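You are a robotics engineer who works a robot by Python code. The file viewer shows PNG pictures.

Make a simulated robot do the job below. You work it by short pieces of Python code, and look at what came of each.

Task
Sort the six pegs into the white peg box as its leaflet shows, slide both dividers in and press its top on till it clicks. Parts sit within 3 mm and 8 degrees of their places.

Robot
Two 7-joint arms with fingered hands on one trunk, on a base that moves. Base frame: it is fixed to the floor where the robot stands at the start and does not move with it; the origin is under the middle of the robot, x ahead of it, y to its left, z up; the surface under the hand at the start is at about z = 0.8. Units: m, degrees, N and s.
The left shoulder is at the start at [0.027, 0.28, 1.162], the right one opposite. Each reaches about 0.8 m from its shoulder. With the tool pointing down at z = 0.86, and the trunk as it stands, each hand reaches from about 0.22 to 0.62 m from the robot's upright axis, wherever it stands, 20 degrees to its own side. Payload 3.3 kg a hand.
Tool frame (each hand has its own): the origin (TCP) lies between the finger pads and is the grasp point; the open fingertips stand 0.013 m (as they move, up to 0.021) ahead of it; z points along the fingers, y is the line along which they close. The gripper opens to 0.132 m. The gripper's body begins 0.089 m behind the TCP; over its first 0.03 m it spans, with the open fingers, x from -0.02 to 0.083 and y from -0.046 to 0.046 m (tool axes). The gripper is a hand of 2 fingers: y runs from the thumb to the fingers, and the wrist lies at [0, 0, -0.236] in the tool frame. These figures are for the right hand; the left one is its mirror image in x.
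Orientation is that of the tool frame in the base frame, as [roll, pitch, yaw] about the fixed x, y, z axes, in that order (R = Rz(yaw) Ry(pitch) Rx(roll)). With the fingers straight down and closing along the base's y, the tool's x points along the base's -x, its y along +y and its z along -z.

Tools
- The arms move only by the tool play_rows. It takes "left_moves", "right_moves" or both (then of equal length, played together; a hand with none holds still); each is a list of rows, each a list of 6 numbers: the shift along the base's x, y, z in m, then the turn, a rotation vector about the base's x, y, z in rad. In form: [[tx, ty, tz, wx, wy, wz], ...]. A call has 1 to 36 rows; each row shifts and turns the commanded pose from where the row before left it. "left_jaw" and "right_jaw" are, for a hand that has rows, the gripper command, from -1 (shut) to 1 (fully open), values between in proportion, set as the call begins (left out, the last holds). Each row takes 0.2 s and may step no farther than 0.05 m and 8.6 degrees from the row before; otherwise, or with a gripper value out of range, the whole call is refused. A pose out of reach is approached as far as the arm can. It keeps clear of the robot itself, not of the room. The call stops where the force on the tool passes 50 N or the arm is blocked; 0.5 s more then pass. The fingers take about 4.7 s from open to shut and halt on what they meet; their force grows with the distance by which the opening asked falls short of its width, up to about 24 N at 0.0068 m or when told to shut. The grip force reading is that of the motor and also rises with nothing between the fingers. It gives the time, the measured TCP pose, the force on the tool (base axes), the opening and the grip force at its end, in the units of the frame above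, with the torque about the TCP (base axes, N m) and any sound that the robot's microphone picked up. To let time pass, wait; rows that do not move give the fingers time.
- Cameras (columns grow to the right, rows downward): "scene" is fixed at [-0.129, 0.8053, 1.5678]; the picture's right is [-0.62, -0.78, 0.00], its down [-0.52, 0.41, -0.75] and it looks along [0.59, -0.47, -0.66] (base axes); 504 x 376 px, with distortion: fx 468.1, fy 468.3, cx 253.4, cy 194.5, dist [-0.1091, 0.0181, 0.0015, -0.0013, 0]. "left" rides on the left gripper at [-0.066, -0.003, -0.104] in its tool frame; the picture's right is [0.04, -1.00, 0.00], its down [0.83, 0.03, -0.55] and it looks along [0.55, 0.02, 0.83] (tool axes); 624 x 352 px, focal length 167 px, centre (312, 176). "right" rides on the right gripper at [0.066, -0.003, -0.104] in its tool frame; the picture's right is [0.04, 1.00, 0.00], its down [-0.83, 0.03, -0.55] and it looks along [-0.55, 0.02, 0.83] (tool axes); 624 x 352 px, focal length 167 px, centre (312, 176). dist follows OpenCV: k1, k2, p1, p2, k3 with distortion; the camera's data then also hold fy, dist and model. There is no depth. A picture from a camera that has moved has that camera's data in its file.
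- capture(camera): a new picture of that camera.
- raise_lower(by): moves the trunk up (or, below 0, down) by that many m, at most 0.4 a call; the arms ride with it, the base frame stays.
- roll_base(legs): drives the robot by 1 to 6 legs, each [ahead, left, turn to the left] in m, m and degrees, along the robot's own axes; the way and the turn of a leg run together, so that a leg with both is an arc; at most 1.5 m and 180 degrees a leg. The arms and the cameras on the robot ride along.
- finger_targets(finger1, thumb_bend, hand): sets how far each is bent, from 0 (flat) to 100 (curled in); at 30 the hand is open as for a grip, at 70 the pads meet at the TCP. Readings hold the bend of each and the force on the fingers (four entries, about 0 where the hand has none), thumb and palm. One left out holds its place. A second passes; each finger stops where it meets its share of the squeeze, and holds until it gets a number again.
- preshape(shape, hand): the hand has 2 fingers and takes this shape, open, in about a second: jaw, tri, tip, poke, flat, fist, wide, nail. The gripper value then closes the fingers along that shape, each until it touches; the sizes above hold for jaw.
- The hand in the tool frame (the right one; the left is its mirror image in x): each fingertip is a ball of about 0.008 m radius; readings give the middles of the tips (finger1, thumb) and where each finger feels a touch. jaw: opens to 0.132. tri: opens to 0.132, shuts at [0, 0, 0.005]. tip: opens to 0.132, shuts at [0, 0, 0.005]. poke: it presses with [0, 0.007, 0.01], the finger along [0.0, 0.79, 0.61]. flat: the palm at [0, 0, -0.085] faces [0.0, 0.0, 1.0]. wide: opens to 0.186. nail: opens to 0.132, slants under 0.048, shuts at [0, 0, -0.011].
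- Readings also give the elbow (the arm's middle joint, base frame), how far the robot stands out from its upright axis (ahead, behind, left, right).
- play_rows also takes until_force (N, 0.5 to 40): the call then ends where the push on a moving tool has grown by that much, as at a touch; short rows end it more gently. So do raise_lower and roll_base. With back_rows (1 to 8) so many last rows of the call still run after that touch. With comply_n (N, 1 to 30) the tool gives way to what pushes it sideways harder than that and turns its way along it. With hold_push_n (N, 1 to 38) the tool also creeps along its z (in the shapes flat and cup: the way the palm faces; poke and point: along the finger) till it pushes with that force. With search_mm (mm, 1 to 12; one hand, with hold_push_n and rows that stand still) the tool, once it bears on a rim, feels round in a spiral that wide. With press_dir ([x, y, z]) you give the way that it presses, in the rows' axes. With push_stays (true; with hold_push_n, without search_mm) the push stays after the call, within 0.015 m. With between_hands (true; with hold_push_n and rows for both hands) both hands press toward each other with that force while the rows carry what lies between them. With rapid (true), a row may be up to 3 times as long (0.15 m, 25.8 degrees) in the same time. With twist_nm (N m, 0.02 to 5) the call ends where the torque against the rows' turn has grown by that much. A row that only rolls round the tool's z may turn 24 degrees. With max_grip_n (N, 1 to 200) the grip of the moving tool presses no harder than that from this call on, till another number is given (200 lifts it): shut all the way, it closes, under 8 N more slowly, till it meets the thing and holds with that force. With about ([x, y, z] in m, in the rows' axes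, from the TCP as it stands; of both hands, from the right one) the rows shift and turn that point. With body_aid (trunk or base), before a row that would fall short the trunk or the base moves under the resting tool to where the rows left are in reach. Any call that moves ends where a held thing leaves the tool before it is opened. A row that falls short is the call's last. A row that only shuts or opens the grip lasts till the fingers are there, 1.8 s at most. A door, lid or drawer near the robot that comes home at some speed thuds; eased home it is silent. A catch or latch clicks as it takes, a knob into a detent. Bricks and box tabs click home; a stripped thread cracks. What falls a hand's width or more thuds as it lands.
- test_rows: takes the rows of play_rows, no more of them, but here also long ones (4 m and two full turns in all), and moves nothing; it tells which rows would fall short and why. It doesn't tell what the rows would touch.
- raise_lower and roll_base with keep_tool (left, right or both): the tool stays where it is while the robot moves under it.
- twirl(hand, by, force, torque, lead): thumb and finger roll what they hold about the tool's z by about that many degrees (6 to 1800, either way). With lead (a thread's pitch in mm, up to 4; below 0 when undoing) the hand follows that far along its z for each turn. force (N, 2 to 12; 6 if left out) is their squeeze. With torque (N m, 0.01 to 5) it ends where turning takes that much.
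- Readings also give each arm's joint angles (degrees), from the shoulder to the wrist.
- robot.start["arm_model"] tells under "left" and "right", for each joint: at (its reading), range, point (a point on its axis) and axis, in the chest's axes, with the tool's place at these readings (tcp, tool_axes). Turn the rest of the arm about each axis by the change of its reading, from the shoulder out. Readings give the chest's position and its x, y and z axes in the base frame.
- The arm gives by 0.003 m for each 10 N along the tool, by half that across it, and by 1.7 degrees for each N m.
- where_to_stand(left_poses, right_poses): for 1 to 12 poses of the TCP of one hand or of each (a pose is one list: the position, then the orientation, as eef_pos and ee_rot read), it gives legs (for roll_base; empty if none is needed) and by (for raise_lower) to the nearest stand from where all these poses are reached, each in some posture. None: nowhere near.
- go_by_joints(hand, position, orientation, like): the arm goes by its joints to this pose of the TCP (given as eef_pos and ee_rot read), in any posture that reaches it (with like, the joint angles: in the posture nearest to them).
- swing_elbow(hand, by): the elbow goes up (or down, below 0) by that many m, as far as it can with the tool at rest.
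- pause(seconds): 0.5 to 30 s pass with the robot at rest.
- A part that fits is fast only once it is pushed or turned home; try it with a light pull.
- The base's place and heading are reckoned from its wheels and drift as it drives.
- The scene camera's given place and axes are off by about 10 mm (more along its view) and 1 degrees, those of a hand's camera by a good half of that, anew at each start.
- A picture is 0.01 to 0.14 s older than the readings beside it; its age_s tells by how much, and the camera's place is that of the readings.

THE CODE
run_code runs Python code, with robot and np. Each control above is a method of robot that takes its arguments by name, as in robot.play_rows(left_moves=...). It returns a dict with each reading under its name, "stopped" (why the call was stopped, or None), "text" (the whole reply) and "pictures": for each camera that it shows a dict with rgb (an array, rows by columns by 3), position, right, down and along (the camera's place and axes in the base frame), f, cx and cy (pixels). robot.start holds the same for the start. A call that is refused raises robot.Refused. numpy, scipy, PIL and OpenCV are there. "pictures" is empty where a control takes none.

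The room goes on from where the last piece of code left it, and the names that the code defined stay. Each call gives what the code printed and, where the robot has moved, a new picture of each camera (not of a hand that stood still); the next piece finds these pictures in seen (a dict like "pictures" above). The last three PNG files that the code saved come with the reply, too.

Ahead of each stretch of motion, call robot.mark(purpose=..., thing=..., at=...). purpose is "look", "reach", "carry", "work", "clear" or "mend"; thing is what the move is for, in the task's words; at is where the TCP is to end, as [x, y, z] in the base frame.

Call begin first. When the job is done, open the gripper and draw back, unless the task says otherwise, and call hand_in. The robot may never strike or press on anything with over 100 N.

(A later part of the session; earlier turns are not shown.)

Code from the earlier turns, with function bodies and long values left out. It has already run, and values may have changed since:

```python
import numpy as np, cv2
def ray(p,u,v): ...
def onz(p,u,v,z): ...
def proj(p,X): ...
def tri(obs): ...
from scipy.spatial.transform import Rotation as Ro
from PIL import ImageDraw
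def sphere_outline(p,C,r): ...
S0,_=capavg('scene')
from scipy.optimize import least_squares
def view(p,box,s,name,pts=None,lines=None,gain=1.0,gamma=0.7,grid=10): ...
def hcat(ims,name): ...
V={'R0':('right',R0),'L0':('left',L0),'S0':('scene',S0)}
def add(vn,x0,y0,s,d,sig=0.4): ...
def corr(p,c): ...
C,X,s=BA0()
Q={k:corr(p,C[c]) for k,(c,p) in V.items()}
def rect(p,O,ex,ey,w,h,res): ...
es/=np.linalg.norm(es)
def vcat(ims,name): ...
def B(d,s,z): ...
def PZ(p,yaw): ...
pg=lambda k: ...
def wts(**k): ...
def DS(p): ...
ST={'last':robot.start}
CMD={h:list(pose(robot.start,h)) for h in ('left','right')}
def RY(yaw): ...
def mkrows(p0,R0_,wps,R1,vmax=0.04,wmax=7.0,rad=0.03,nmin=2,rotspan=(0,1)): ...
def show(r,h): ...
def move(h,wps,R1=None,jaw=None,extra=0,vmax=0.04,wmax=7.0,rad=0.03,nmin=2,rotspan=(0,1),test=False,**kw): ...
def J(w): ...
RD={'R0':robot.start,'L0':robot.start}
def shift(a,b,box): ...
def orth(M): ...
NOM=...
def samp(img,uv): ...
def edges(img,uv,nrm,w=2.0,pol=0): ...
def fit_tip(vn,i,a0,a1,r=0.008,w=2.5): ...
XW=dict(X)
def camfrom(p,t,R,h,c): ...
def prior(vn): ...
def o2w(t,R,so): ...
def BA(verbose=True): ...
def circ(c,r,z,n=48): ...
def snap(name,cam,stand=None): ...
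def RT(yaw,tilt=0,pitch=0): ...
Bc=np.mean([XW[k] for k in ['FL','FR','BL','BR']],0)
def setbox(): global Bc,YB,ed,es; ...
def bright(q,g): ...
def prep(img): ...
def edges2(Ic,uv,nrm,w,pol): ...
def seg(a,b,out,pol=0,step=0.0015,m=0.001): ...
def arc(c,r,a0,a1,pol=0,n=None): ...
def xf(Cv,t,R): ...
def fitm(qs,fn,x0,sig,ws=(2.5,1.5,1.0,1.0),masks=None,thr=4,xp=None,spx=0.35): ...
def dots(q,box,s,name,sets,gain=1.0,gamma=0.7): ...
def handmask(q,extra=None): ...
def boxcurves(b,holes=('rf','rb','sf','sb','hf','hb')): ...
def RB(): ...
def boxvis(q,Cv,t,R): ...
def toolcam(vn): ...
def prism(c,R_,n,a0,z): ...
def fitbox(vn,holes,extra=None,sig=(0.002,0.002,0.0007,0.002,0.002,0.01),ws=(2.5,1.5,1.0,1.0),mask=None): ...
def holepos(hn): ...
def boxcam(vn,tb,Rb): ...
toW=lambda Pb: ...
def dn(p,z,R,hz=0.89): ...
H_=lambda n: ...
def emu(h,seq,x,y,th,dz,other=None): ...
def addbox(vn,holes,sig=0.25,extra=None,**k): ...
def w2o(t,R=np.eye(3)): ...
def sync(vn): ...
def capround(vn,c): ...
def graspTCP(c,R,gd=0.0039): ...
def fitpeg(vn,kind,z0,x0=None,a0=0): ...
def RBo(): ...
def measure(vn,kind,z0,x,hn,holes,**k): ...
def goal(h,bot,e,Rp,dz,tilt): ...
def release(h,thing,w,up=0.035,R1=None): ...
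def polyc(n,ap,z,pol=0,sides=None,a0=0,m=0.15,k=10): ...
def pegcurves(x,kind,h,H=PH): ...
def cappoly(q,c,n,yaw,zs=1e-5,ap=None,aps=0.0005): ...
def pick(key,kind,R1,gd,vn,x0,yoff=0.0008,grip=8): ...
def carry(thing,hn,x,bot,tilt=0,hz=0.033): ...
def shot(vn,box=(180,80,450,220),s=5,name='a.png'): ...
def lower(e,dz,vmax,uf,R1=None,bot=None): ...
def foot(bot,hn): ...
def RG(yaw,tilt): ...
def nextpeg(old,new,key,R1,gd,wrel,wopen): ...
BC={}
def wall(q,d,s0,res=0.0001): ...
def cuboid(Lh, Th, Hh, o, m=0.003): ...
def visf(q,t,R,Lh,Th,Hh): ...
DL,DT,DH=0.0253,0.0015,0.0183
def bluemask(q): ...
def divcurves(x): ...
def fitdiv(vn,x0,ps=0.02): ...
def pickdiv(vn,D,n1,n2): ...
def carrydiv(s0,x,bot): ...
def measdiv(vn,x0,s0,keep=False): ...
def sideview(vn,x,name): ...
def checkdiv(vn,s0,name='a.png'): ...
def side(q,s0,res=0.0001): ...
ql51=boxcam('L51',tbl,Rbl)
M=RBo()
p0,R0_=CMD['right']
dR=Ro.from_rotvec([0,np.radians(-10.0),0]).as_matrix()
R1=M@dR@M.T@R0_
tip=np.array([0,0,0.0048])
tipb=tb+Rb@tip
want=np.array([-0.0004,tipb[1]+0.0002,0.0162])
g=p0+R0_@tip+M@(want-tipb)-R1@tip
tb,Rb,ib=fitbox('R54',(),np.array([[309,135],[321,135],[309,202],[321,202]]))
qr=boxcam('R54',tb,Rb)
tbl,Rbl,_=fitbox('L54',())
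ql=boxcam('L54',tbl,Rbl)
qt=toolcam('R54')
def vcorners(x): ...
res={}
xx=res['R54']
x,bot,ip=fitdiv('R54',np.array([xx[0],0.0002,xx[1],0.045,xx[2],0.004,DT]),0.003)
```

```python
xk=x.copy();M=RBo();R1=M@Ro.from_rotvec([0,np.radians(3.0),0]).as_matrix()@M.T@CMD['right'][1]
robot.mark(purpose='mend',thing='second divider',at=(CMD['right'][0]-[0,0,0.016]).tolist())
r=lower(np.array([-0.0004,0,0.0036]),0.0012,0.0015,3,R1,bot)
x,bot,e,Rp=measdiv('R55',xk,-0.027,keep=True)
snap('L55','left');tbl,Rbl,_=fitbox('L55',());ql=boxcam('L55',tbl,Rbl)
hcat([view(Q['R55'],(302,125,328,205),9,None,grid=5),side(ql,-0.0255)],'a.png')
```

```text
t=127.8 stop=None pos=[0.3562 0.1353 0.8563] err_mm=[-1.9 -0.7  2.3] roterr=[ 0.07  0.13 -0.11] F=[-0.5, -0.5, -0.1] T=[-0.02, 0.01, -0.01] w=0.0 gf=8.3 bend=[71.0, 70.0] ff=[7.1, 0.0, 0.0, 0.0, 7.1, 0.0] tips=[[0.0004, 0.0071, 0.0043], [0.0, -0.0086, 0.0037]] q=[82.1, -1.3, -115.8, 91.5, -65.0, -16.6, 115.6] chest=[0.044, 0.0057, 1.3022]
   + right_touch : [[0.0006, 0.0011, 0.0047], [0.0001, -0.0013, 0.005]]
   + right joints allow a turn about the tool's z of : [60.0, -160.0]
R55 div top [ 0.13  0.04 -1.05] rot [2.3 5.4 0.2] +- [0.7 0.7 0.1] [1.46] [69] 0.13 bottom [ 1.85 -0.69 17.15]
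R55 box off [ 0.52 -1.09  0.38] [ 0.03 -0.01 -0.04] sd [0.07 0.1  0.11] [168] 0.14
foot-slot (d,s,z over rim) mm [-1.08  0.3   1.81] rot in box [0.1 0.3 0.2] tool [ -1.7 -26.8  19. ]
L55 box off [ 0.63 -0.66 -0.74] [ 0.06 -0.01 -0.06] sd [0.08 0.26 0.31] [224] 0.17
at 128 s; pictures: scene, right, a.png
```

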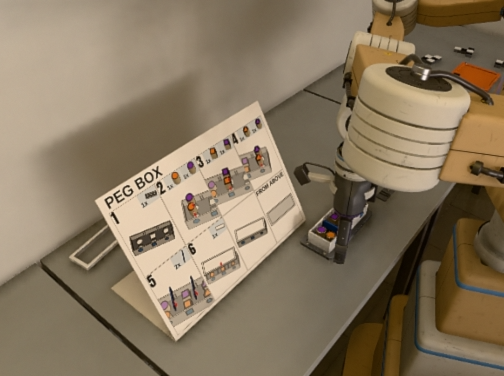

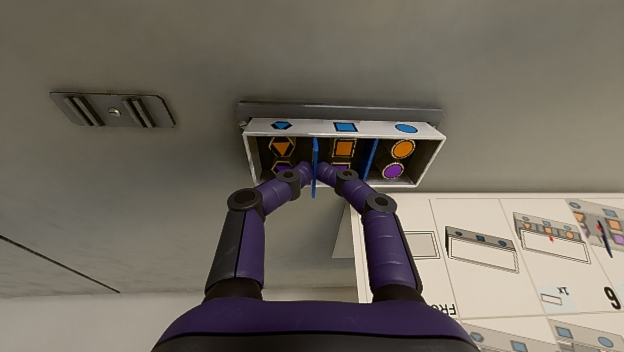

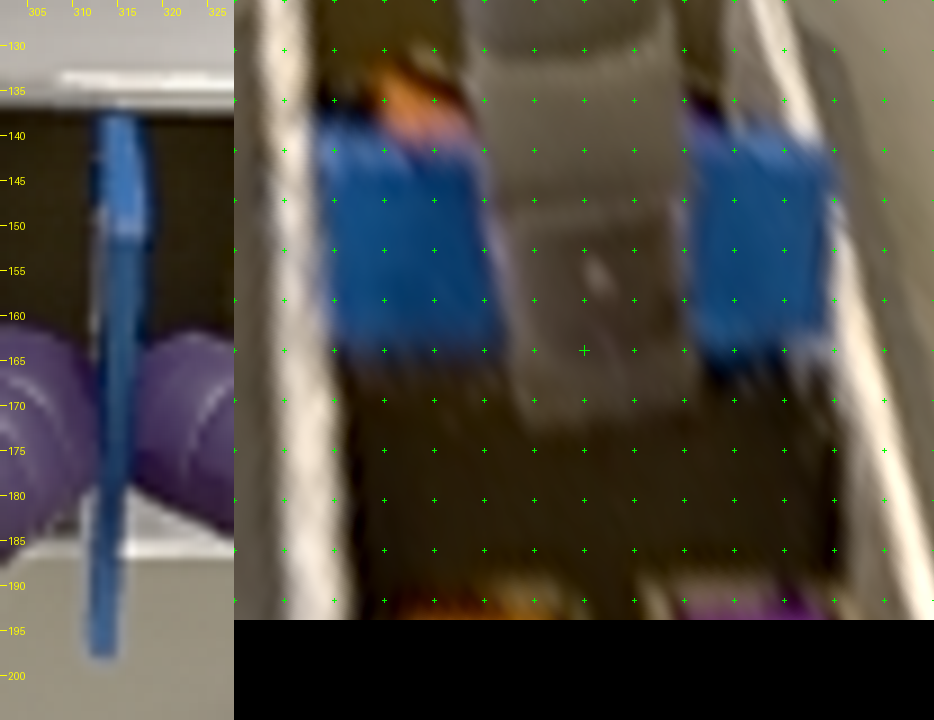

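```python
p0=CMD['right'][0];M=RBo()
r=move('right',[p0+M@[0.0008,0,-0.0006],p0+M@[0.0008,0,-0.0045]],vmax=0.0015,until_force=3)
x,bot,e,Rp=measdiv('R56',xk,-0.027,keep=True)
snap('L56','left');tbl,Rbl,_=fitbox('L56',());ql=boxcam('L56',tbl,Rbl)
hcat([view(Q['R56'],(296,125,334,205),10,None,grid=5),side(ql,-0.0255)],'a.png')
```

```text
t=129.2 stop=None pos=[0.3574 0.1365 0.8495] err_mm=[-1.5  0.3 -0. ] roterr=[ 0.09  0.03 -0.01] F=[-1.0, 0.4, 0.5] T=[-0.01, -0.01, 0.04] w=0.0 gf=7.9 bend=[71.0, 70.0] ff=[7.2, 0.1, 0.0, 0.0, 7.1, 0.0] tips=[[0.0004, 0.0071, 0.0043], [0.0, -0.0086, 0.0037]] q=[81.5, -1.3, -116.2, 90.6, -64.4, -16.8, 114.6] chest=[0.0435, 0.0057, 1.3022]
   + right_touch : [[0.0001, 0.0014, 0.0049], [0.0001, -0.0022, 0.0045]]
   + right joints allow a turn about the tool's z of : [70.0, -300.0]
R56 div top [-1.69  0.22 -1.05] rot [ 1.5  4.9 -0.1] +- [0.7 0.7 0.1] [1.46] [77] 0.17 bottom [-0.13 -0.24 17.18]
R56 box off [ 2.01 -0.18 -0.9 ] [-0.01  0.   -0.07] sd [0.07 0.1  0.11] [165] 0.1
foot-slot (d,s,z over rim) mm [-0.96  0.04 -3.13] rot in box [0.1 0.3 0.3] tool [ -1.5 -27.1  14. ]
L56 box off [ 1.88 -0.27 -0.29] [ 0.07 -0.02 -0.03] sd [0.07 0.24 0.29] [229] 0.1
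at 129 s; pictures: scene, right, a.png
```

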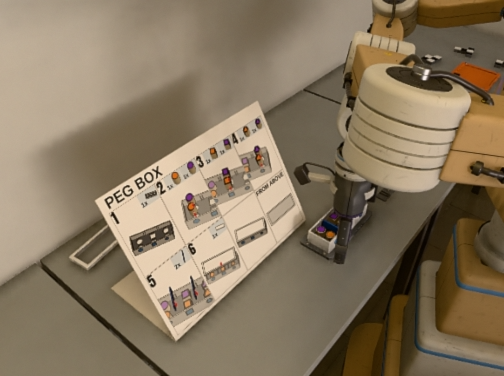

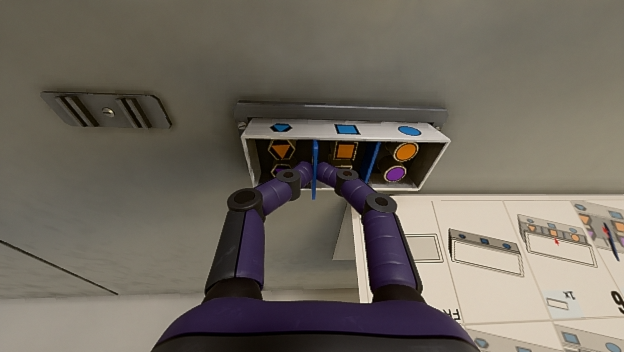

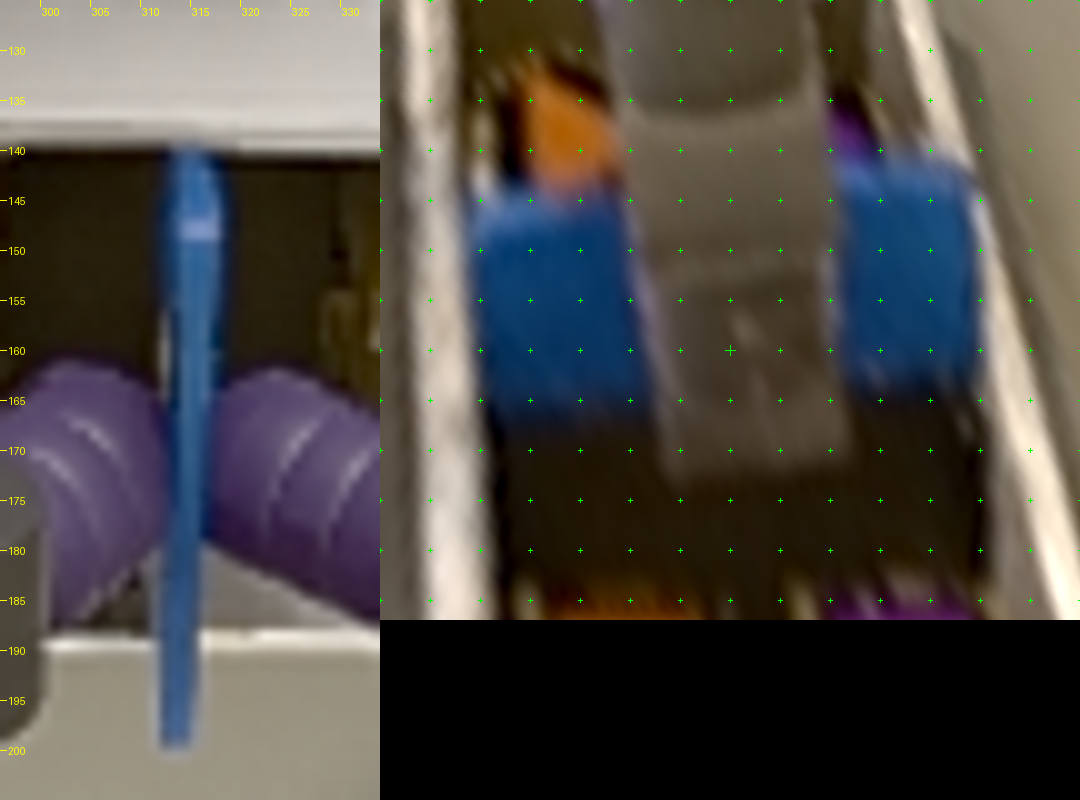

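```python
r=robot.pause(seconds=0.8);ST['last']=r;print({k:r[k] for k in r if 'force' in k})
print('left image shift 55->56',shift(V['L55'][1],V['L56'][1],(415,40,480,110)),'51->55',shift(V['L51'][1],V['L55'][1],(415,40,480,110)),'51->53',shift(V['L51'][1],V['L53'][1],(415,40,480,110)))
snap('R57','right')
def prof(vn,u=315.3):
    I=V[vn][1]['rgb'];vs=np.arange(132,156,0.25);a=samp(I,np.c_[np.full(len(vs),u),vs]);vs2=np.arange(194,204,0.25);b=samp(I,np.c_[np.full(len(vs2),u-2),vs2])
    bl=(b[:,2]-b[:,0])/b.sum(1);h=(bl[:4].mean()+bl[-4:].mean())/2;vb=np.interp(-h,-np.minimum.accumulate(bl),vs2)
    return vb
for vn,vf in [('R44',146.0),('R45',146.0),('R46',146.0),('R51',147.0),('R52',147.0),('R53',153.2),('R54',150.2),('R55',150.2),('R56',148.0),('R57',148.0)]:
    vb=prof(vn,315.8 if vn<'R47' else 315.2)
    s_=least_squares(lambda x:(vcorners([x[0],-0.0003,x[1]])[1:]-[vf,vb]),[0,0],x_scale=[1e-3,0.02]);xx=[s_.x[0],-0.0003,s_.x[1]];res[vn]=xx
    import io,contextlib
    with contextlib.redirect_stdout(io.StringIO()): tb_,Rb_,_=fitbox(vn,(),np.array([[309,135],[321,135],[309,202],[321,202]]))
    Pd=(Ro.from_rotvec([0.045,xx[2],0]).apply(np.array([[DL,0,DH],[-DL,0,DH],[DL,0,0],[-DL,0,0]]))+[xx[0],0.0002,xx[1]])@Rb_.T+tb_
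    print(vn,round(vb,2),round(xx[0]*1000,2),np.degrees(xx[2]).round(1),'FB,BB,FT,BT (d,z)',(Pd[:,[0,2]]*1000).round(2).tolist(),'tip',((tb_+Rb_@tip)*1000).round(2))
```

```text
{'left_ft_force': [0.5, -0.2, 0.3], 'left_mean force': [0.13, 0.02, 0.09], 'left_grip_force': 0.0, 'left_finger forces': [0.1, 0.0, 0.0, 0.0, 0.1, 0.0], 'right_ft_force': [-1.6, 0.5, 0.9], 'right_mean force': [-1.45, -0.34, 0.97], 'right_grip_force': 8.6, 'right_finger forces': [7.1, 0.0, 0.0, 0.0, 7.2, 0.1]}
left image shift 55->56 [ 0.8919 -1.165 ] 51->55 [-0.0652  0.1136] 51->53 [-0.0185  0.2648]
R44 198.16 0.7 1.4 FB,BB,FT,BT (d,z) [[-26.12, 2.69], [24.43, 0.53], [-25.35, 20.97], [25.21, 18.81]] tip [ 0.54 25.68 14.78]
R45 198.22 0.68 1.3 FB,BB,FT,BT (d,z) [[-25.9, -1.25], [24.66, -3.28], [-25.16, 17.04], [25.4, 15.01]] tip [ 0.71 26.67 10.91]
R46 197.95 0.78 1.8 FB,BB,FT,BT (d,z) [[-26.16, -11.34], [24.38, -13.85], [-25.25, 6.94], [25.29, 4.43]] tip [ 0.71 26.75  0.57]
R51 199.27 -0.24 0.5 FB,BB,FT,BT (d,z) [[-25.59, 10.77], [25.0, 10.35], [-25.44, 29.07], [25.16, 28.65]] tip [ -0.38 -27.2   23.76]
R52 199.25 -0.23 0.6 FB,BB,FT,BT (d,z) [[-25.64, 0.69], [24.96, 0.26], [-25.49, 18.99], [25.11, 18.56]] tip [ -0.41 -27.28  13.67]
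R53 196.64 -2.22 12.6 FB,BB,FT,BT (d,z) [[-25.91, -0.44], [23.49, -11.42], [-21.94, 17.42], [27.45, 6.45]] tip [  0.54 -27.44   6.83]
R54 197.92 -1.33 7.1 FB,BB,FT,BT (d,z) [[-25.47, 1.78], [25.07, 4.25], [-26.36, 20.06], [24.18, 22.53]] tip [ -1.53 -26.62  16.04]
R55 197.85 -1.3 7.2 FB,BB,FT,BT (d,z) [[-25.77, 1.25], [24.82, 1.06], [-25.7, 19.55], [24.9, 19.36]] tip [ -1.07 -26.54  14.23]
R56 199.3 -0.77 1.8 FB,BB,FT,BT (d,z) [[-24.36, -6.09], [26.02, -1.45], [-26.04, 12.13], [24.35, 16.77]] tip [ -0.99 -26.82   9.29]
R57 199.36 -0.8 1.7 FB,BB,FT,BT (d,z) [[-24.23, -6.23], [26.14, -1.44], [-25.97, 11.98], [24.4, 16.77]] tip [ -0.94 -26.92   9.22]
at 130 s; pictures: scene
```

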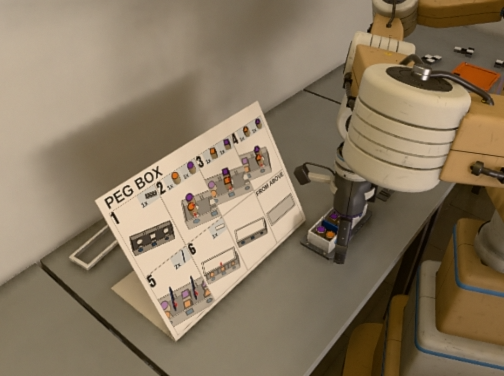

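```python
M=RBo();p0,R0_=CMD['right'];R1=M@Ro.from_rotvec([0,np.radians(5.5),0]).as_matrix()@M.T@R0_
g=p0+R0_@tip+M@[-0.00015,0,0.002]-R1@tip
r=move('right',[g],R1,vmax=0.001,wmax=2.5,extra=3)
def front_top(vn):
    I=V[vn][1]['rgb'];vs=np.arange(141,157,0.1);a=samp(I,np.c_[np.full(len(vs),315.8),vs]).sum(1);g_=a[:-10]-a[10:];return vs[5:-5][g_.argmax()]-1.0
def state(vn,s0=-0.027):
    snap(vn,'right');vf=front_top(vn);vb=prof(vn,315.2)
    s_=least_squares(lambda x:(vcorners([x[0],-0.0003,x[1]])[1:]-[vf,vb]),[0,0],x_scale=[1e-3,0.02]);xx=[s_.x[0],-0.0003,s_.x[1]]
    tb_,Rb_,_=fitbox(vn,(),np.array([[309,135],[321,135],[309,202],[321,202]]))
    y,sd,inf=fitm(toolcam(vn),divcurves,[xx[0],0.0002,xx[1],0.045,xx[2],0.003,DT],[1e-5,0.001,1e-5,0.008,1e-4,0.02,0.0002],ws=(1.2,1))
    Pd=(Ro.from_rotvec(y[3:6]).apply(np.array([[DL,0,DH],[-DL,0,DH],[DL,0,0],[-DL,0,0]]))+y[:3])@Rb_.T+tb_
    print(vn,vf,vb,'pitch in hand',np.degrees(y[3:6]).round(1),'FB,BB,FT,BT',(Pd*1000).round(2).tolist(),'tip',((tb_+Rb_@tip)*1000).round(2))
    ln='L'+vn[1:];snap(ln,'left');tbl,Rbl,_=fitbox(ln,());print('left shift',shift(V['L51'][1],V[ln][1],(415,40,480,110)))
    hcat([view(Q[vn],(296,125,334,205),8,None,grid=5),side(boxcam(ln,tbl,Rbl),s0+DT)],'a.png');return Pd
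Pd=state('R58')
```

```text
t=131.6 stop=None pos=[0.3571 0.1356 0.8514] err_mm=[-2.1 -0.6 -0.2] roterr=[-0.08  0.2  -0.02] F=[-0.3, -0.4, -0.6] T=[-0.02, 0.0, 0.02] w=0.0 gf=8.1 bend=[70.0, 70.0] ff=[7.0, 0.0, 0.0, 0.0, 6.9, 0.1] tips=[[0.0004, 0.0071, 0.0043], [0.0, -0.0086, 0.0037]] q=[81.5, 1.1, -114.6, 87.6, -62.7, -10.2, 109.1] chest=[0.0439, 0.0057, 1.3022]
   + left_mean force : [0.47, -0.03, -0.49]
   + right_mean force : [0.09, -0.16, 0.16]
   + right_touch : [[-0.0002, 0.0006, 0.005], [0.0, -0.0015, 0.0036]]
   + right joints allow a turn about the tool's z of : [70.0, -300.0]
R58 box off [ 0.19 -1.27 -0.42] [ 0.01 -0.01 -0.24] sd [0.06 0.1  0.11] [162] 0.18
R58 150.09999999999943 197.8763740622963 pitch in hand [3.  7.1 0.6] FB,BB,FT,BT [[-25.99, -26.54, 0.25], [24.35, -26.39, -4.81], [-24.16, -26.43, 18.46], [26.18, -26.27, 13.4]] tip [ -0.13 -26.7   10.78]
L58 box off [ 1.21 -0.49 -0.64] [ 0.07 -0.01 -0.32] sd [0.07 0.24 0.3 ] [234] 0.18
left shift [ 0.5305 -0.6466]
at 132 s; pictures: scene, right, a.png
```

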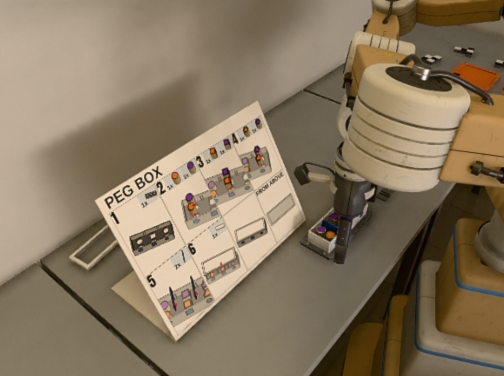

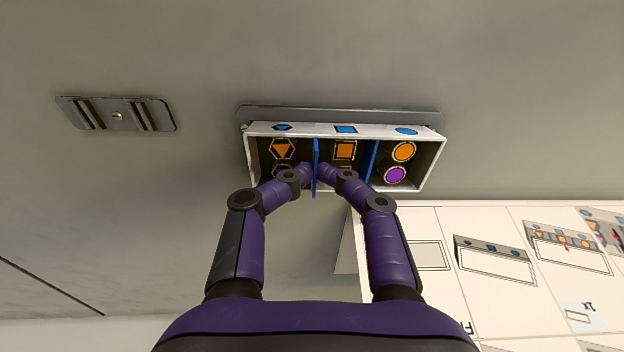

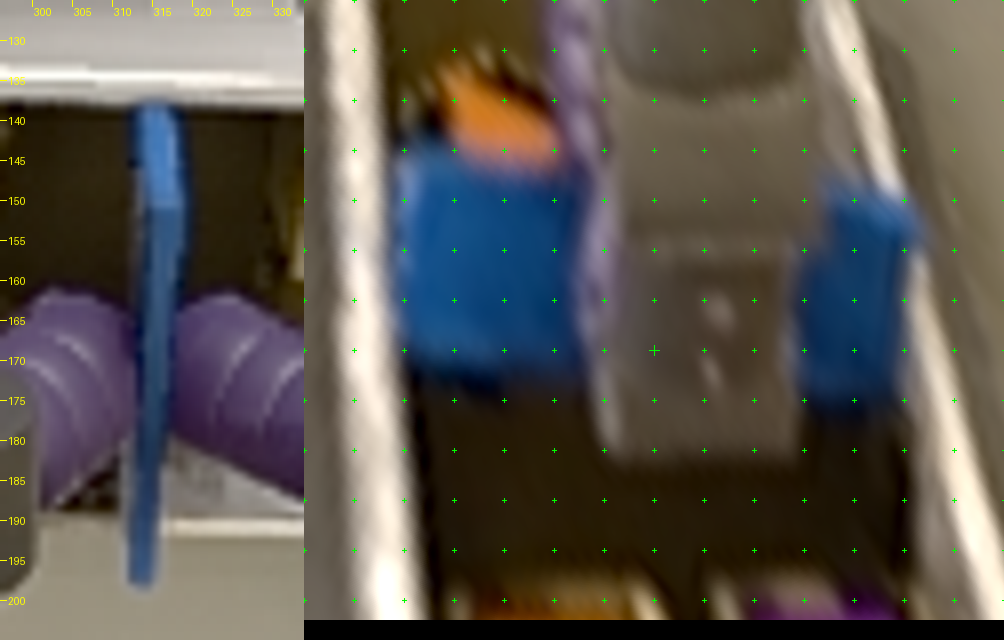

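```python
M=RBo();p0,R0_=CMD['right'];R1=M@Ro.from_rotvec([0,np.radians(-5.6),0]).as_matrix()@M.T@R0_
g=p0+R0_@tip+M@[-0.0007,-0.0003,-0.0004]-R1@tip
r=move('right',[g],R1,vmax=0.001,wmax=2.5,extra=2)
Pd=state('R59')
```

```text
t=132.9 stop=None pos=[0.3574 0.1355 0.8511] err_mm=[-0.7 -0.2 -0. ] roterr=[-0.08 -0.11 -0.13] F=[0.5, 0.4, 0.1] T=[-0.01, -0.01, -0.01] w=0.0 gf=7.8 bend=[70.0, 70.0] ff=[7.0, 0.0, 0.0, 0.0, 7.0, 0.1] tips=[[0.0004, 0.0071, 0.0043], [0.0, -0.0086, 0.0037]] q=[81.4, -1.5, -115.7, 90.8, -65.3, -17.1, 115.2] chest=[0.0438, 0.0058, 1.3022]
   + left_mean force : [0.27, -0.22, 0.11]
   + right_mean force : [-0.01, 0.26, -0.08]
   + right_touch : [[-0.0004, 0.0009, 0.0053], [0.0003, -0.0018, 0.0036]]
   + right joints allow a turn about the tool's z of : [60.0, -160.0]
R59 box off [ 1.78 -0.88 -0.48] [ 0.01 -0.03 -0.38] sd [0.07 0.1  0.11] [161] 0.12
R59 149.99999999999943 197.95896109820907 pitch in hand [2.9 6.8 0.5] FB,BB,FT,BT [[-25.54, -27.04, -2.43], [25.06, -26.77, -2.06], [-25.67, -26.95, 15.87], [24.93, -26.67, 16.24]] tip [ -0.96 -27.16  10.82]
L59 box off [ 1.2  -0.56 -0.57] [ 0.06  0.01 -0.32] sd [0.07 0.25 0.3 ] [231] 0.1
left shift [ 0.5705 -0.6376]
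at 133 s; pictures: scene, right, a.png
```

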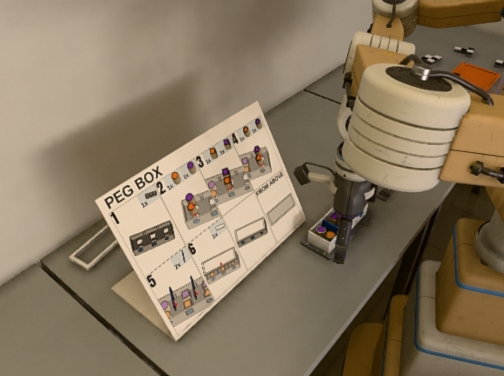

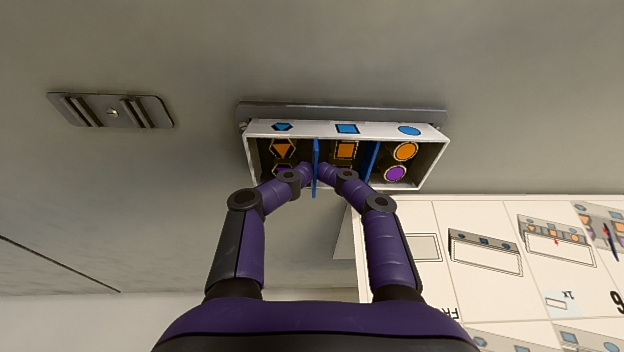

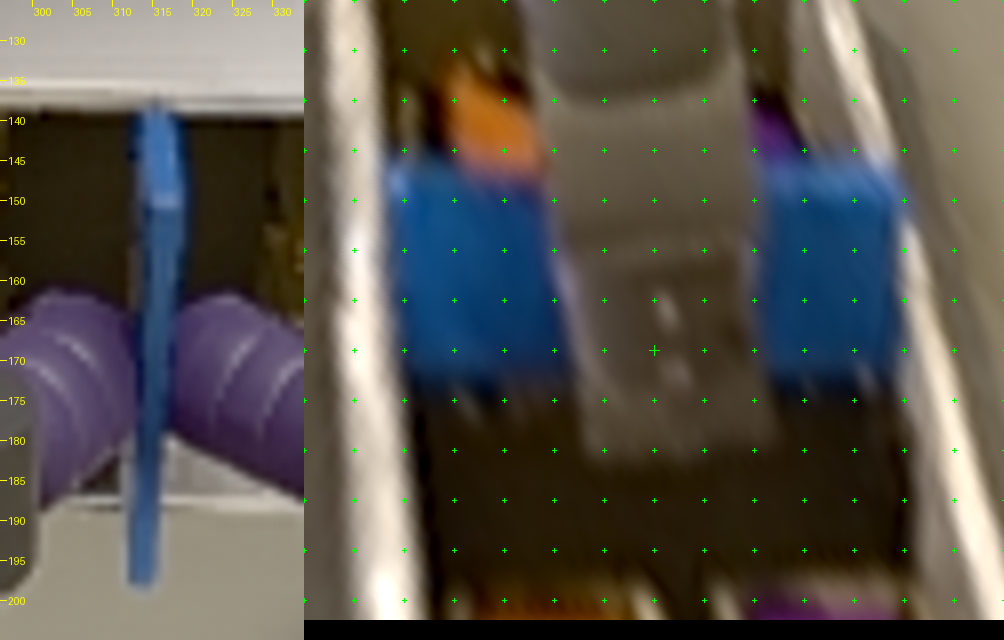

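```python
g=CMD['right'][0]+[0,0,-0.0102]
robot.mark(purpose='carry',thing='second divider',at=g.tolist())
r=move('right',[g],vmax=0.0025,until_force=2.5,extra=2)
Pd=state('R60')
```

```text
t=134.9 stop=None pos=[0.3565 0.1358 0.8429] err_mm=[-1.6  0.1  2. ] roterr=[-0.08 -0.11 -0.13] F=[0.8, 0.6, -0.1] T=[0.0, -0.02, -0.03] w=0.0 gf=8.0 bend=[70.0, 70.0] ff=[7.0, 0.1, 0.0, 0.0, 7.1, 0.1] tips=[[0.0004, 0.0071, 0.0043], [0.0, -0.0086, 0.0037]] q=[80.0, -1.9, -116.6, 89.0, -64.2, -17.7, 113.9] chest=[0.0438, 0.0058, 1.3022]
   + left_mean force : [-0.11, 0.18, -0.1]
   + right_mean force : [0.29, -0.12, -0.09]
   + right_touch : [[0.0006, 0.0012, 0.0054], [0.0003, -0.0016, 0.0041]]
   + right joints allow a turn about the tool's z of : [70.0, -300.0]
R60 box off [ 1.15 -0.65  0.62] [ 0.05 -0.01 -0.32] sd [0.07 0.11 0.1 ] [152] 0.1
R60 142.79999999999984 197.87935477750125 pitch in hand [ 2.5 -2.5  1. ] FB,BB,FT,BT [[-26.11, -26.4, -17.26], [23.76, -26.76, -8.7], [-29.21, -26.41, 0.77], [20.66, -26.78, 9.34]] tip [ -1.15 -26.98   0.29]
L60 box off [ 1.07 -0.68 -0.72] [-0.01  0.01 -0.26] sd [0.08 0.25 0.31] [229] 0.11
left shift [ 0.4666 -0.4879]
at 135 s; pictures: scene, right, a.png
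```

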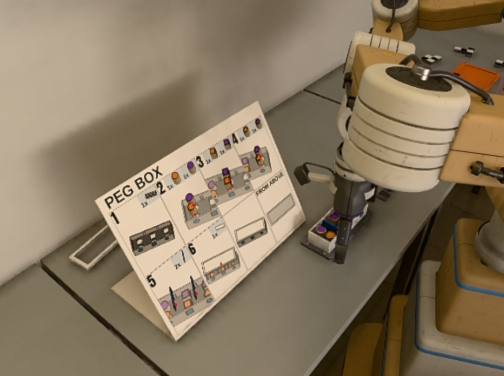

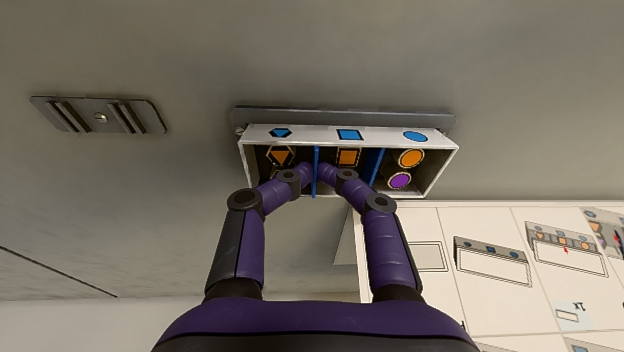

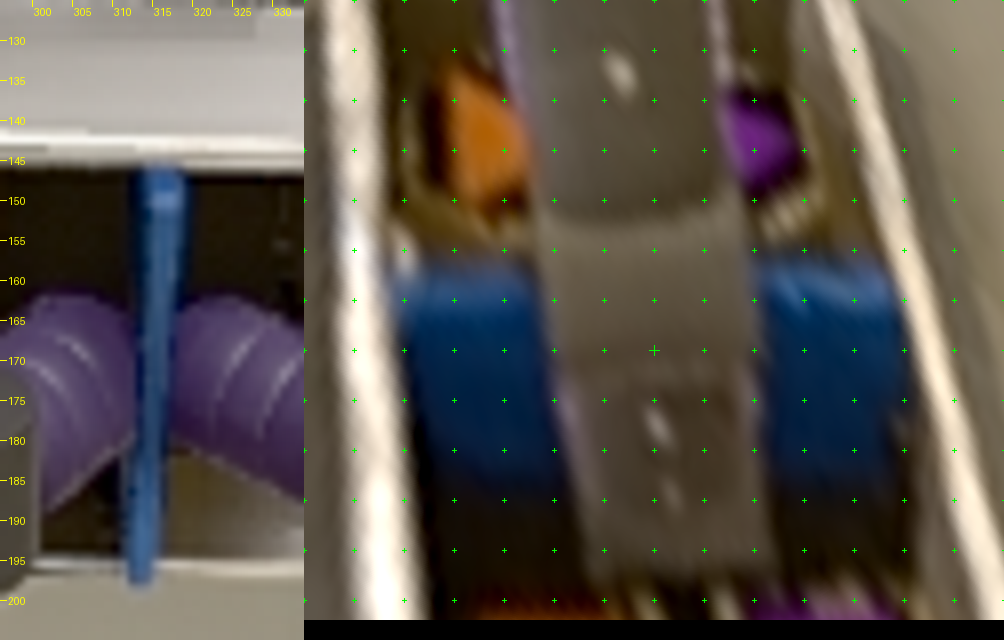

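```python
r=release('right','second divider',0.007,up=0.03)
qb=checkdiv('61',-0.027)
view(qb,(230,95,450,205),6,'b.png')
for hn,n in [('hf',6),('sf',4)]:
    c0=holepos(hn);c0[2]=-0.006;cappoly(qb,c0,n,0)
```

```text
t=135.8 stop=None pos=[0.3564 0.1358 0.843 ] err_mm=[-1.7  0.1  2.1] roterr=[-0.08 -0.11 -0.03] F=[0.0, -0.9, -0.5] T=[0.0, -0.01, 0.0] w=0.0063 gf=0.0 bend=[69.0, 67.0] ff=[0.0, 0.1, 0.0, 0.1, 0.0, 0.0] tips=[[-0.0006, 0.0098, 0.005], [0.0, -0.0106, 0.0037]] q=[80.0, -1.9, -116.5, 89.0, -64.2, -17.7, 113.9] chest=[0.0438, 0.0058, 1.3022]
   + left_mean force : [-0.07, 0.1, -0.1]
   + right_mean force : [0.14, -0.14, -0.31]
   + right joints allow a turn about the tool's z of : [70.0, -300.0]
t=136.9 stop=None pos=[0.3573 0.1365 0.8703] err_mm=[-0.8  0.8 -0.6] roterr=[-0.08 -0.11 -0.03] F=[-0.3, -0.5, -0.2] T=[0.0, 0.03, 0.03] w=0.0076 gf=0.1 bend=[68.0, 67.0] ff=[0.1, 0.0, 0.0, 0.1, 0.0, 0.0] tips=[[-0.0001, 0.0112, 0.0053], [0.0, -0.0106, 0.0037]] q=[84.5, -1.3, -114.7, 94.0, -66.9, -15.3, 117.9] chest=[0.0438, 0.0058, 1.302]
   + right joints allow a turn about the tool's z of : [60.0, -180.0]
R61 box off [ 1.33 -0.43 -0.88] [ 0.   -0.05 -0.24] sd [0.06 0.09 0.11] [191] 0.18
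L61 box off [ 1.23 -0.98 -1.33] [ 0.01  0.03 -0.28] sd [0.07 0.25 0.3 ] [230] 0.1
cap [-0.0129 -0.0543 -0.006 ] yaw 3.3 +- 1.2 ap 8.75 [58] 0.09
cap [-0.0125  0.0003 -0.006 ] yaw -2.1 +- 1.1 ap 8.34 [39] 0.18
at 137 s; pictures: scene, right, a.png, b.png
```

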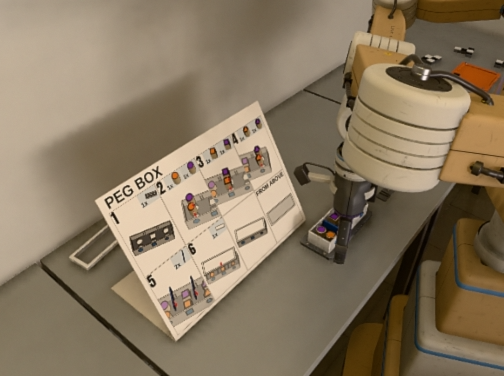

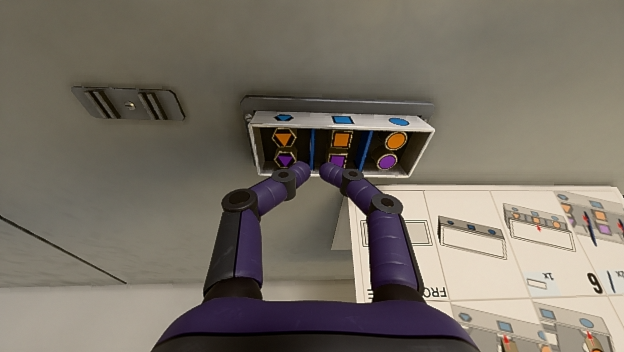

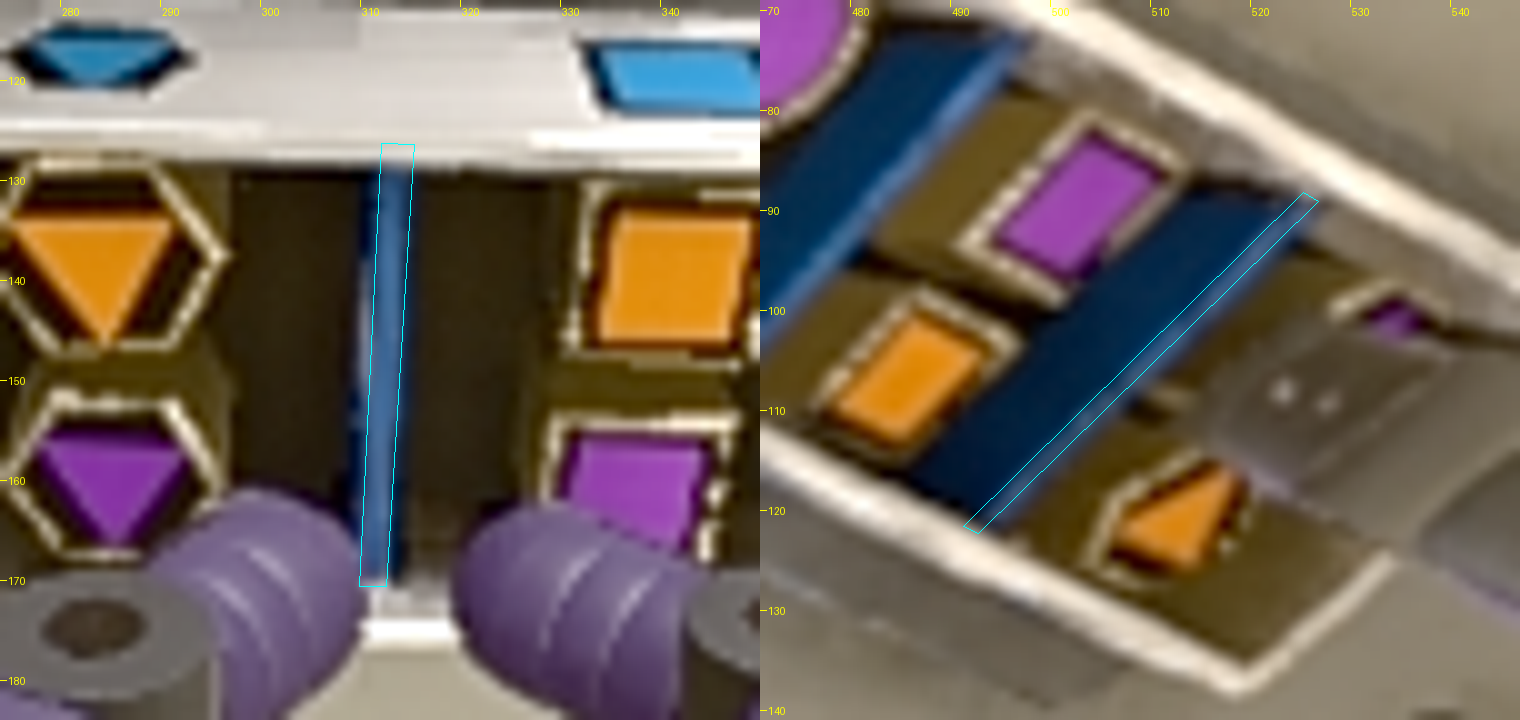

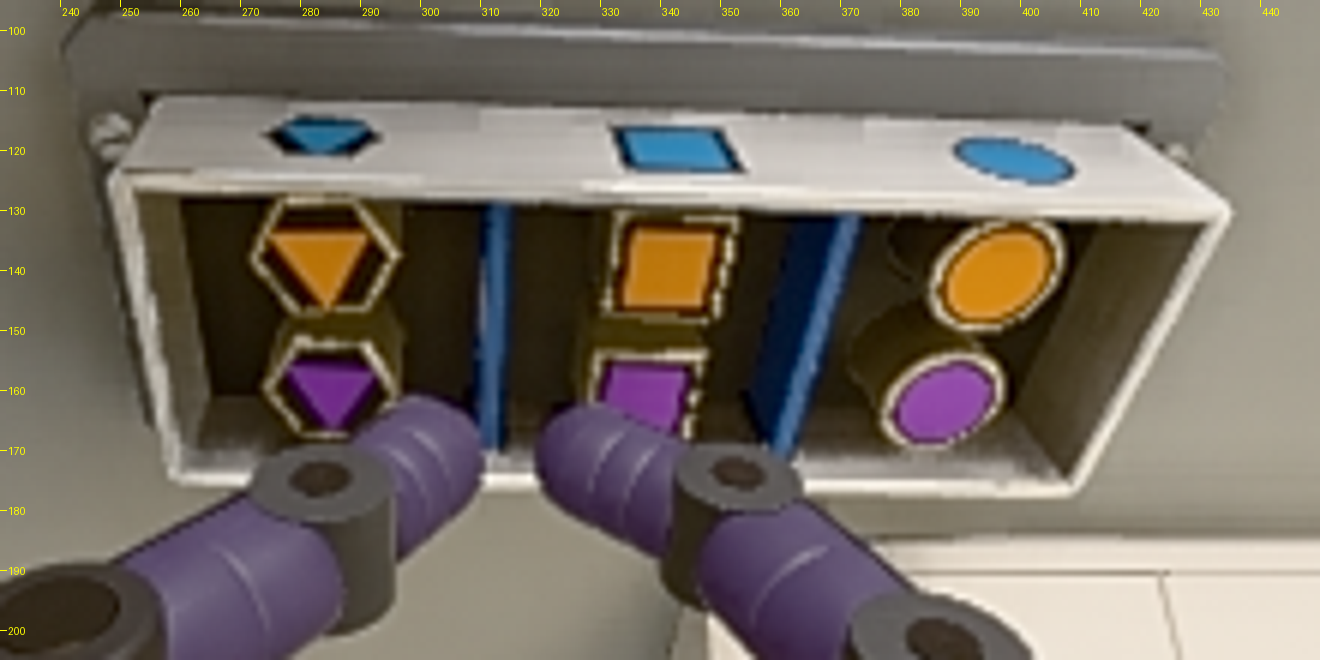

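```python
AM=robot.start['arm_model']
def FK(h,q):
    m=AM[h];R=np.eye(3);t=np.zeros(3);Pj=[];Aj=[]
    for i in range(7):
        p=np.array(m['point'][i]);a=np.array(m['axis'][i]);a=a/np.linalg.norm(a)
        Pj.append(R@p+t);Aj.append(R@a)
        Ri=cv2.Rodrigues(a*np.radians(q[i]-m['at'][i]))[0]
        t=t+R@(p-Ri@p);R=R@Ri
    return np.array(Pj),np.array(Aj),R@np.array(m['tcp'])+t,R@np.array(m['tool_axes']).T
def chest(r): return np.array(r['chest position']),orth(np.array(r['chest axes']).T)
def FKw(h,q,ch):
    Pj,Aj,t,R=FK(h,q);c,Rc=ch;return Pj@Rc.T+c,Aj@Rc.T,Rc@t+c,Rc@R
def spheres(h,q,ch):
    Pj,Aj,t,R=FKw(h,q,ch);S_=[]
    def cap(a,b,r,n): 
        for u in np.linspace(0,1,n):S_.append(np.r_[a+(b-a)*u,r])
    cap(Pj[1],Pj[3],0.06,7);cap(Pj[3]-0.02*Aj[3],Pj[3]+0.02*Aj[3],0.065,2);cap(Pj[3],Pj[4],0.052,7);cap(Pj[4]-0.015*Aj[4],Pj[4]+0.015*Aj[4],0.055,2);cap(Pj[4],Pj[5],0.047,3);cap(Pj[5],t-0.11*R[:,2],0.047,5)
    S_.append(np.r_[t+R@NOM[h][0]*1.06,0.022])
    return np.array(S_)
ims=[]
for vn,box in [('S1',(190,95,504,330)),('S4',(240,30,504,265))]:
    r_=RD[vn];Sp=spheres('left',r_['left_joint angles'],chest(r_));print(FKw('left',r_['left_joint angles'],chest(r_))[2],r_['left_eef_pos'])
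    ims.append(view(Q[vn] if vn!='S1' else corr(V[vn][1],C['scene']),box,3,None,lines=[sphere_outline(Q['S0'],s_[:3],s_[3]) for s_ in Sp]))
hcat(ims,'a.png')
qs=Q['S0']
for z in (0.807,0.81,0.813):
    A_=onz(qs,50+152/8,200+458/8,z);B_=onz(qs,50+302/8,200+545/8,z);print(z,DS(A_),DS(B_),np.linalg.norm(A_-B_),DS(onz(qs,50+465/8,200+198/8,z)))
print('foot',DS(onz(qs,50+486/8,200+707/8,0.801)),'gapB',DS(XW['gapB']),'lTR',DS(XW['lTR']),'lTL',DS(onz(qs,94.6,200.3,XW['lTR'][2])))
view(Q['R12'],(500,0,624,290),4,'b.png',gain=1.3);view(Q['R18'],(420,110,624,320),5,'c.png',gain=1.2)
```

```text
[0.3069 0.4748 0.8883] [0.3096, 0.4753, 0.8866]
[0.3279 0.214  0.8782] [0.3302, 0.2143, 0.8767]
0.807 [0.3967 0.4564 0.807 ] [0.3392 0.4479 0.807 ] 0.05810776460250251 [0.4126 0.3377 0.807 ]
0.81 [0.3938 0.4575 0.81  ] [0.3366 0.449  0.81  ] 0.057877459855134476 [0.4096 0.3392 0.81  ]
0.813 [0.3909 0.4585 0.813 ] [0.3339 0.4501 0.813 ] 0.05764715510776643 [0.4067 0.3407 0.813 ]
foot [0.2629 0.4472 0.801 ] gapB [ 0.4526 -0.5119  0.7955] lTR [0.2212 0.0262 1.0655] lTL [0.2203 0.448  1.0655]
at 137 s; pictures: a.png, b.png, c.png
```

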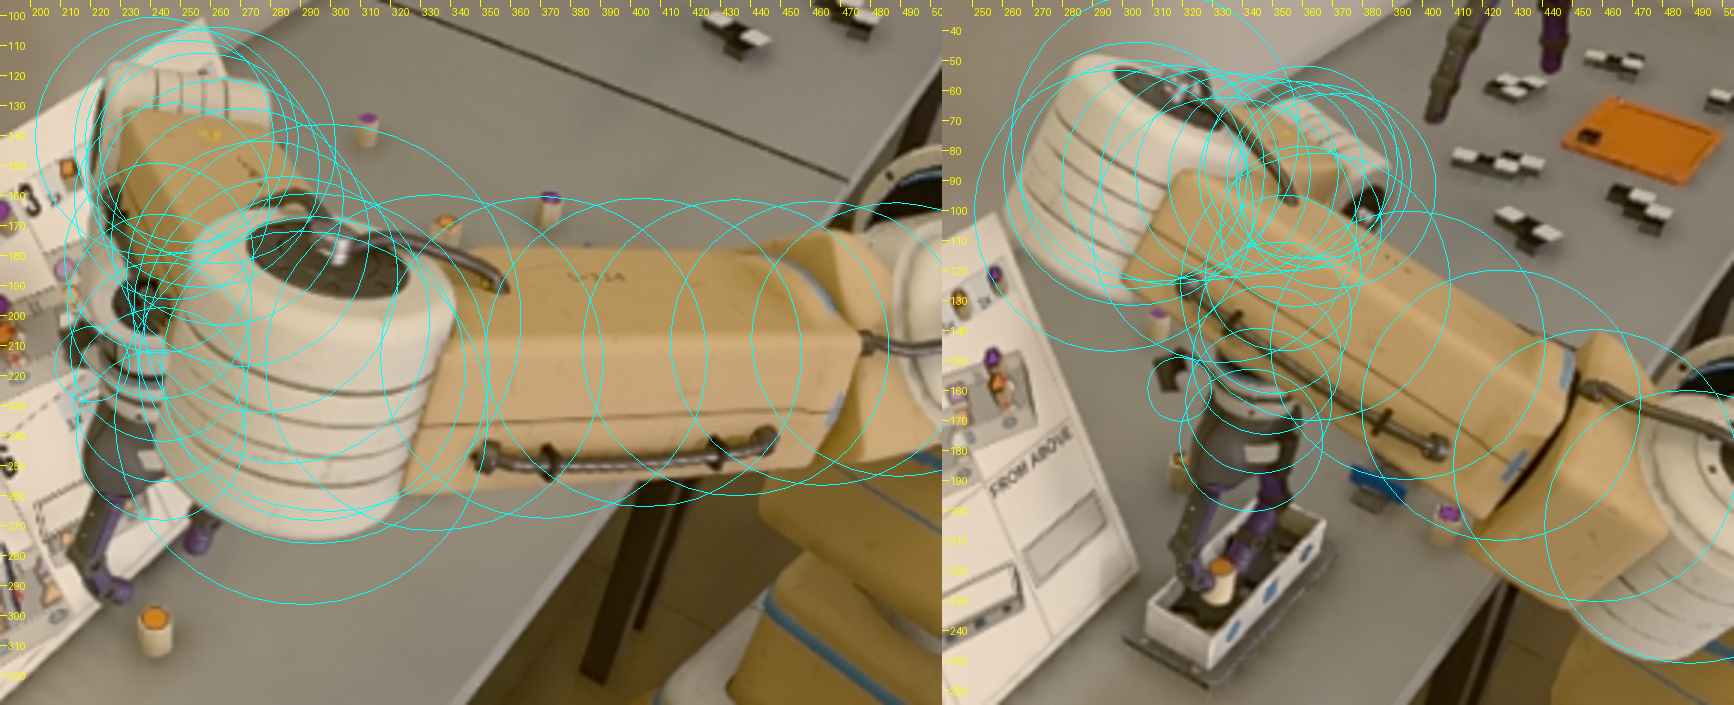

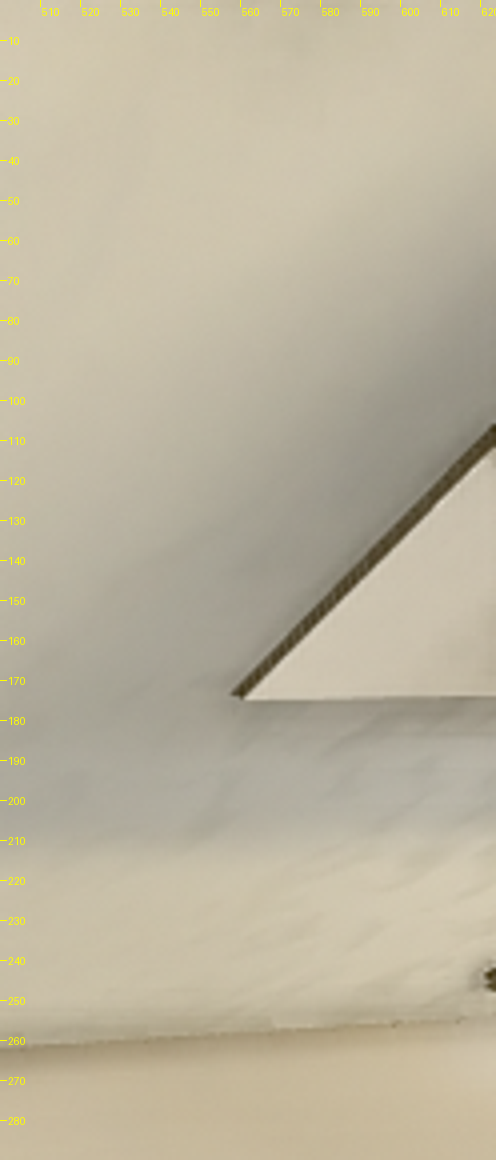

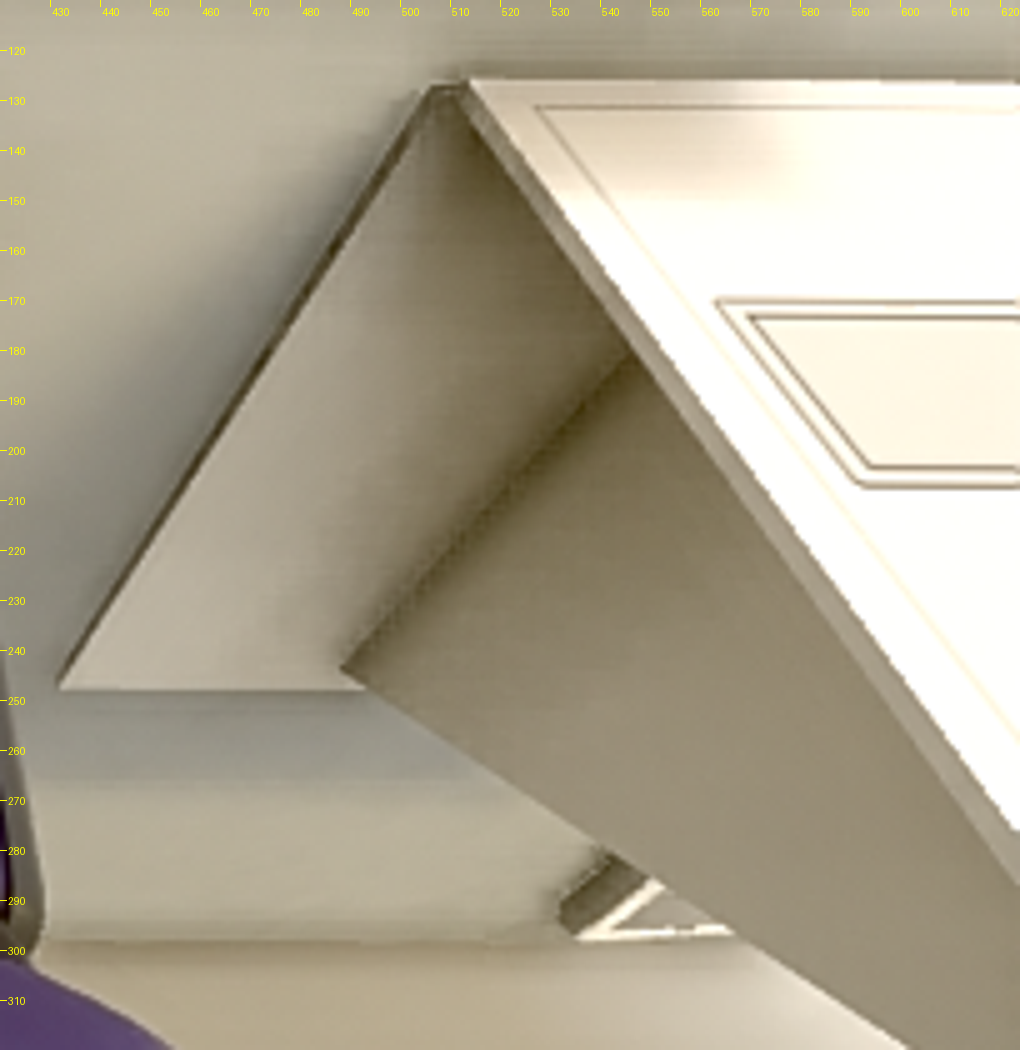

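```python
def ons(q,u,v,s0):
    o,d=ray(q,u,v);return DS(o+d*(s0-(o-Bc)@es)/(d@es))
for uv in [(535,298),(531.7,292.5),(552,286.5),(542,280)]: print(uv,[ons(Q['R18'],*uv,s0) for s0 in (0.287,0.293)],DS(onz(Q['R18'],*uv,0.7985)))
print('block',DS(onz(Q['R18'],488,243.5,0.801)),'foot',DS(onz(Q['R18'],431.5,248,0.801)),'table back',DS(onz(Q['R18'],470,298,0.7985)),DS(onz(Q['R18'],152,294,0.7985)),DS(onz(Q['R12'],138,285,0.7985)))
hcat([view(Q['R18'],(522,270,572,305),16,None,grid=5),view(Q['R11'],(594,228,624,263),16,None,grid=5)],'a.png')
hcat([view(V['S1'][1],(395,0,455,45),10,None,gain=1.3),view(Q['R0'],(0,235,90,325),7,None,gain=1.3)],'b.png')
view(S0,(62,220,122,278),16,'c.png',grid=5)
print('side wall',[DS(onz(Q['L0'],*uv,0)) for uv in [(495,222),(532,140)]])
```

```text
(535, 298) [array([0.4111, 0.287 , 0.814 ]), array([0.4162, 0.293 , 0.812 ])] [0.4505 0.3335 0.7985]
(531.7, 292.5) [array([0.4076, 0.287 , 0.8056]), array([0.4126, 0.293 , 0.8035])] [0.4246 0.3073 0.7985]
(552, 286.5) [array([0.3659, 0.287 , 0.8129]), array([0.3703, 0.293 , 0.8109])] [0.3979 0.33   0.7985]
(542, 280) [array([0.3701, 0.287 , 0.7994]), array([0.3746, 0.293 , 0.7973])] [0.372  0.2896 0.7985]
block [0.2553 0.1125 0.801 ] foot [0.2678 0.0283 0.801 ] table back [0.4519 0.189  0.7985] [ 0.4395 -0.5066  0.7985] [ 0.4529 -0.5081  0.7985]
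side wall [array([-1.78  , -1.5606,  0.    ]), array([-0.8074, -1.5161,  0.    ])]
at 137 s; pictures: a.png, b.png, c.png
```

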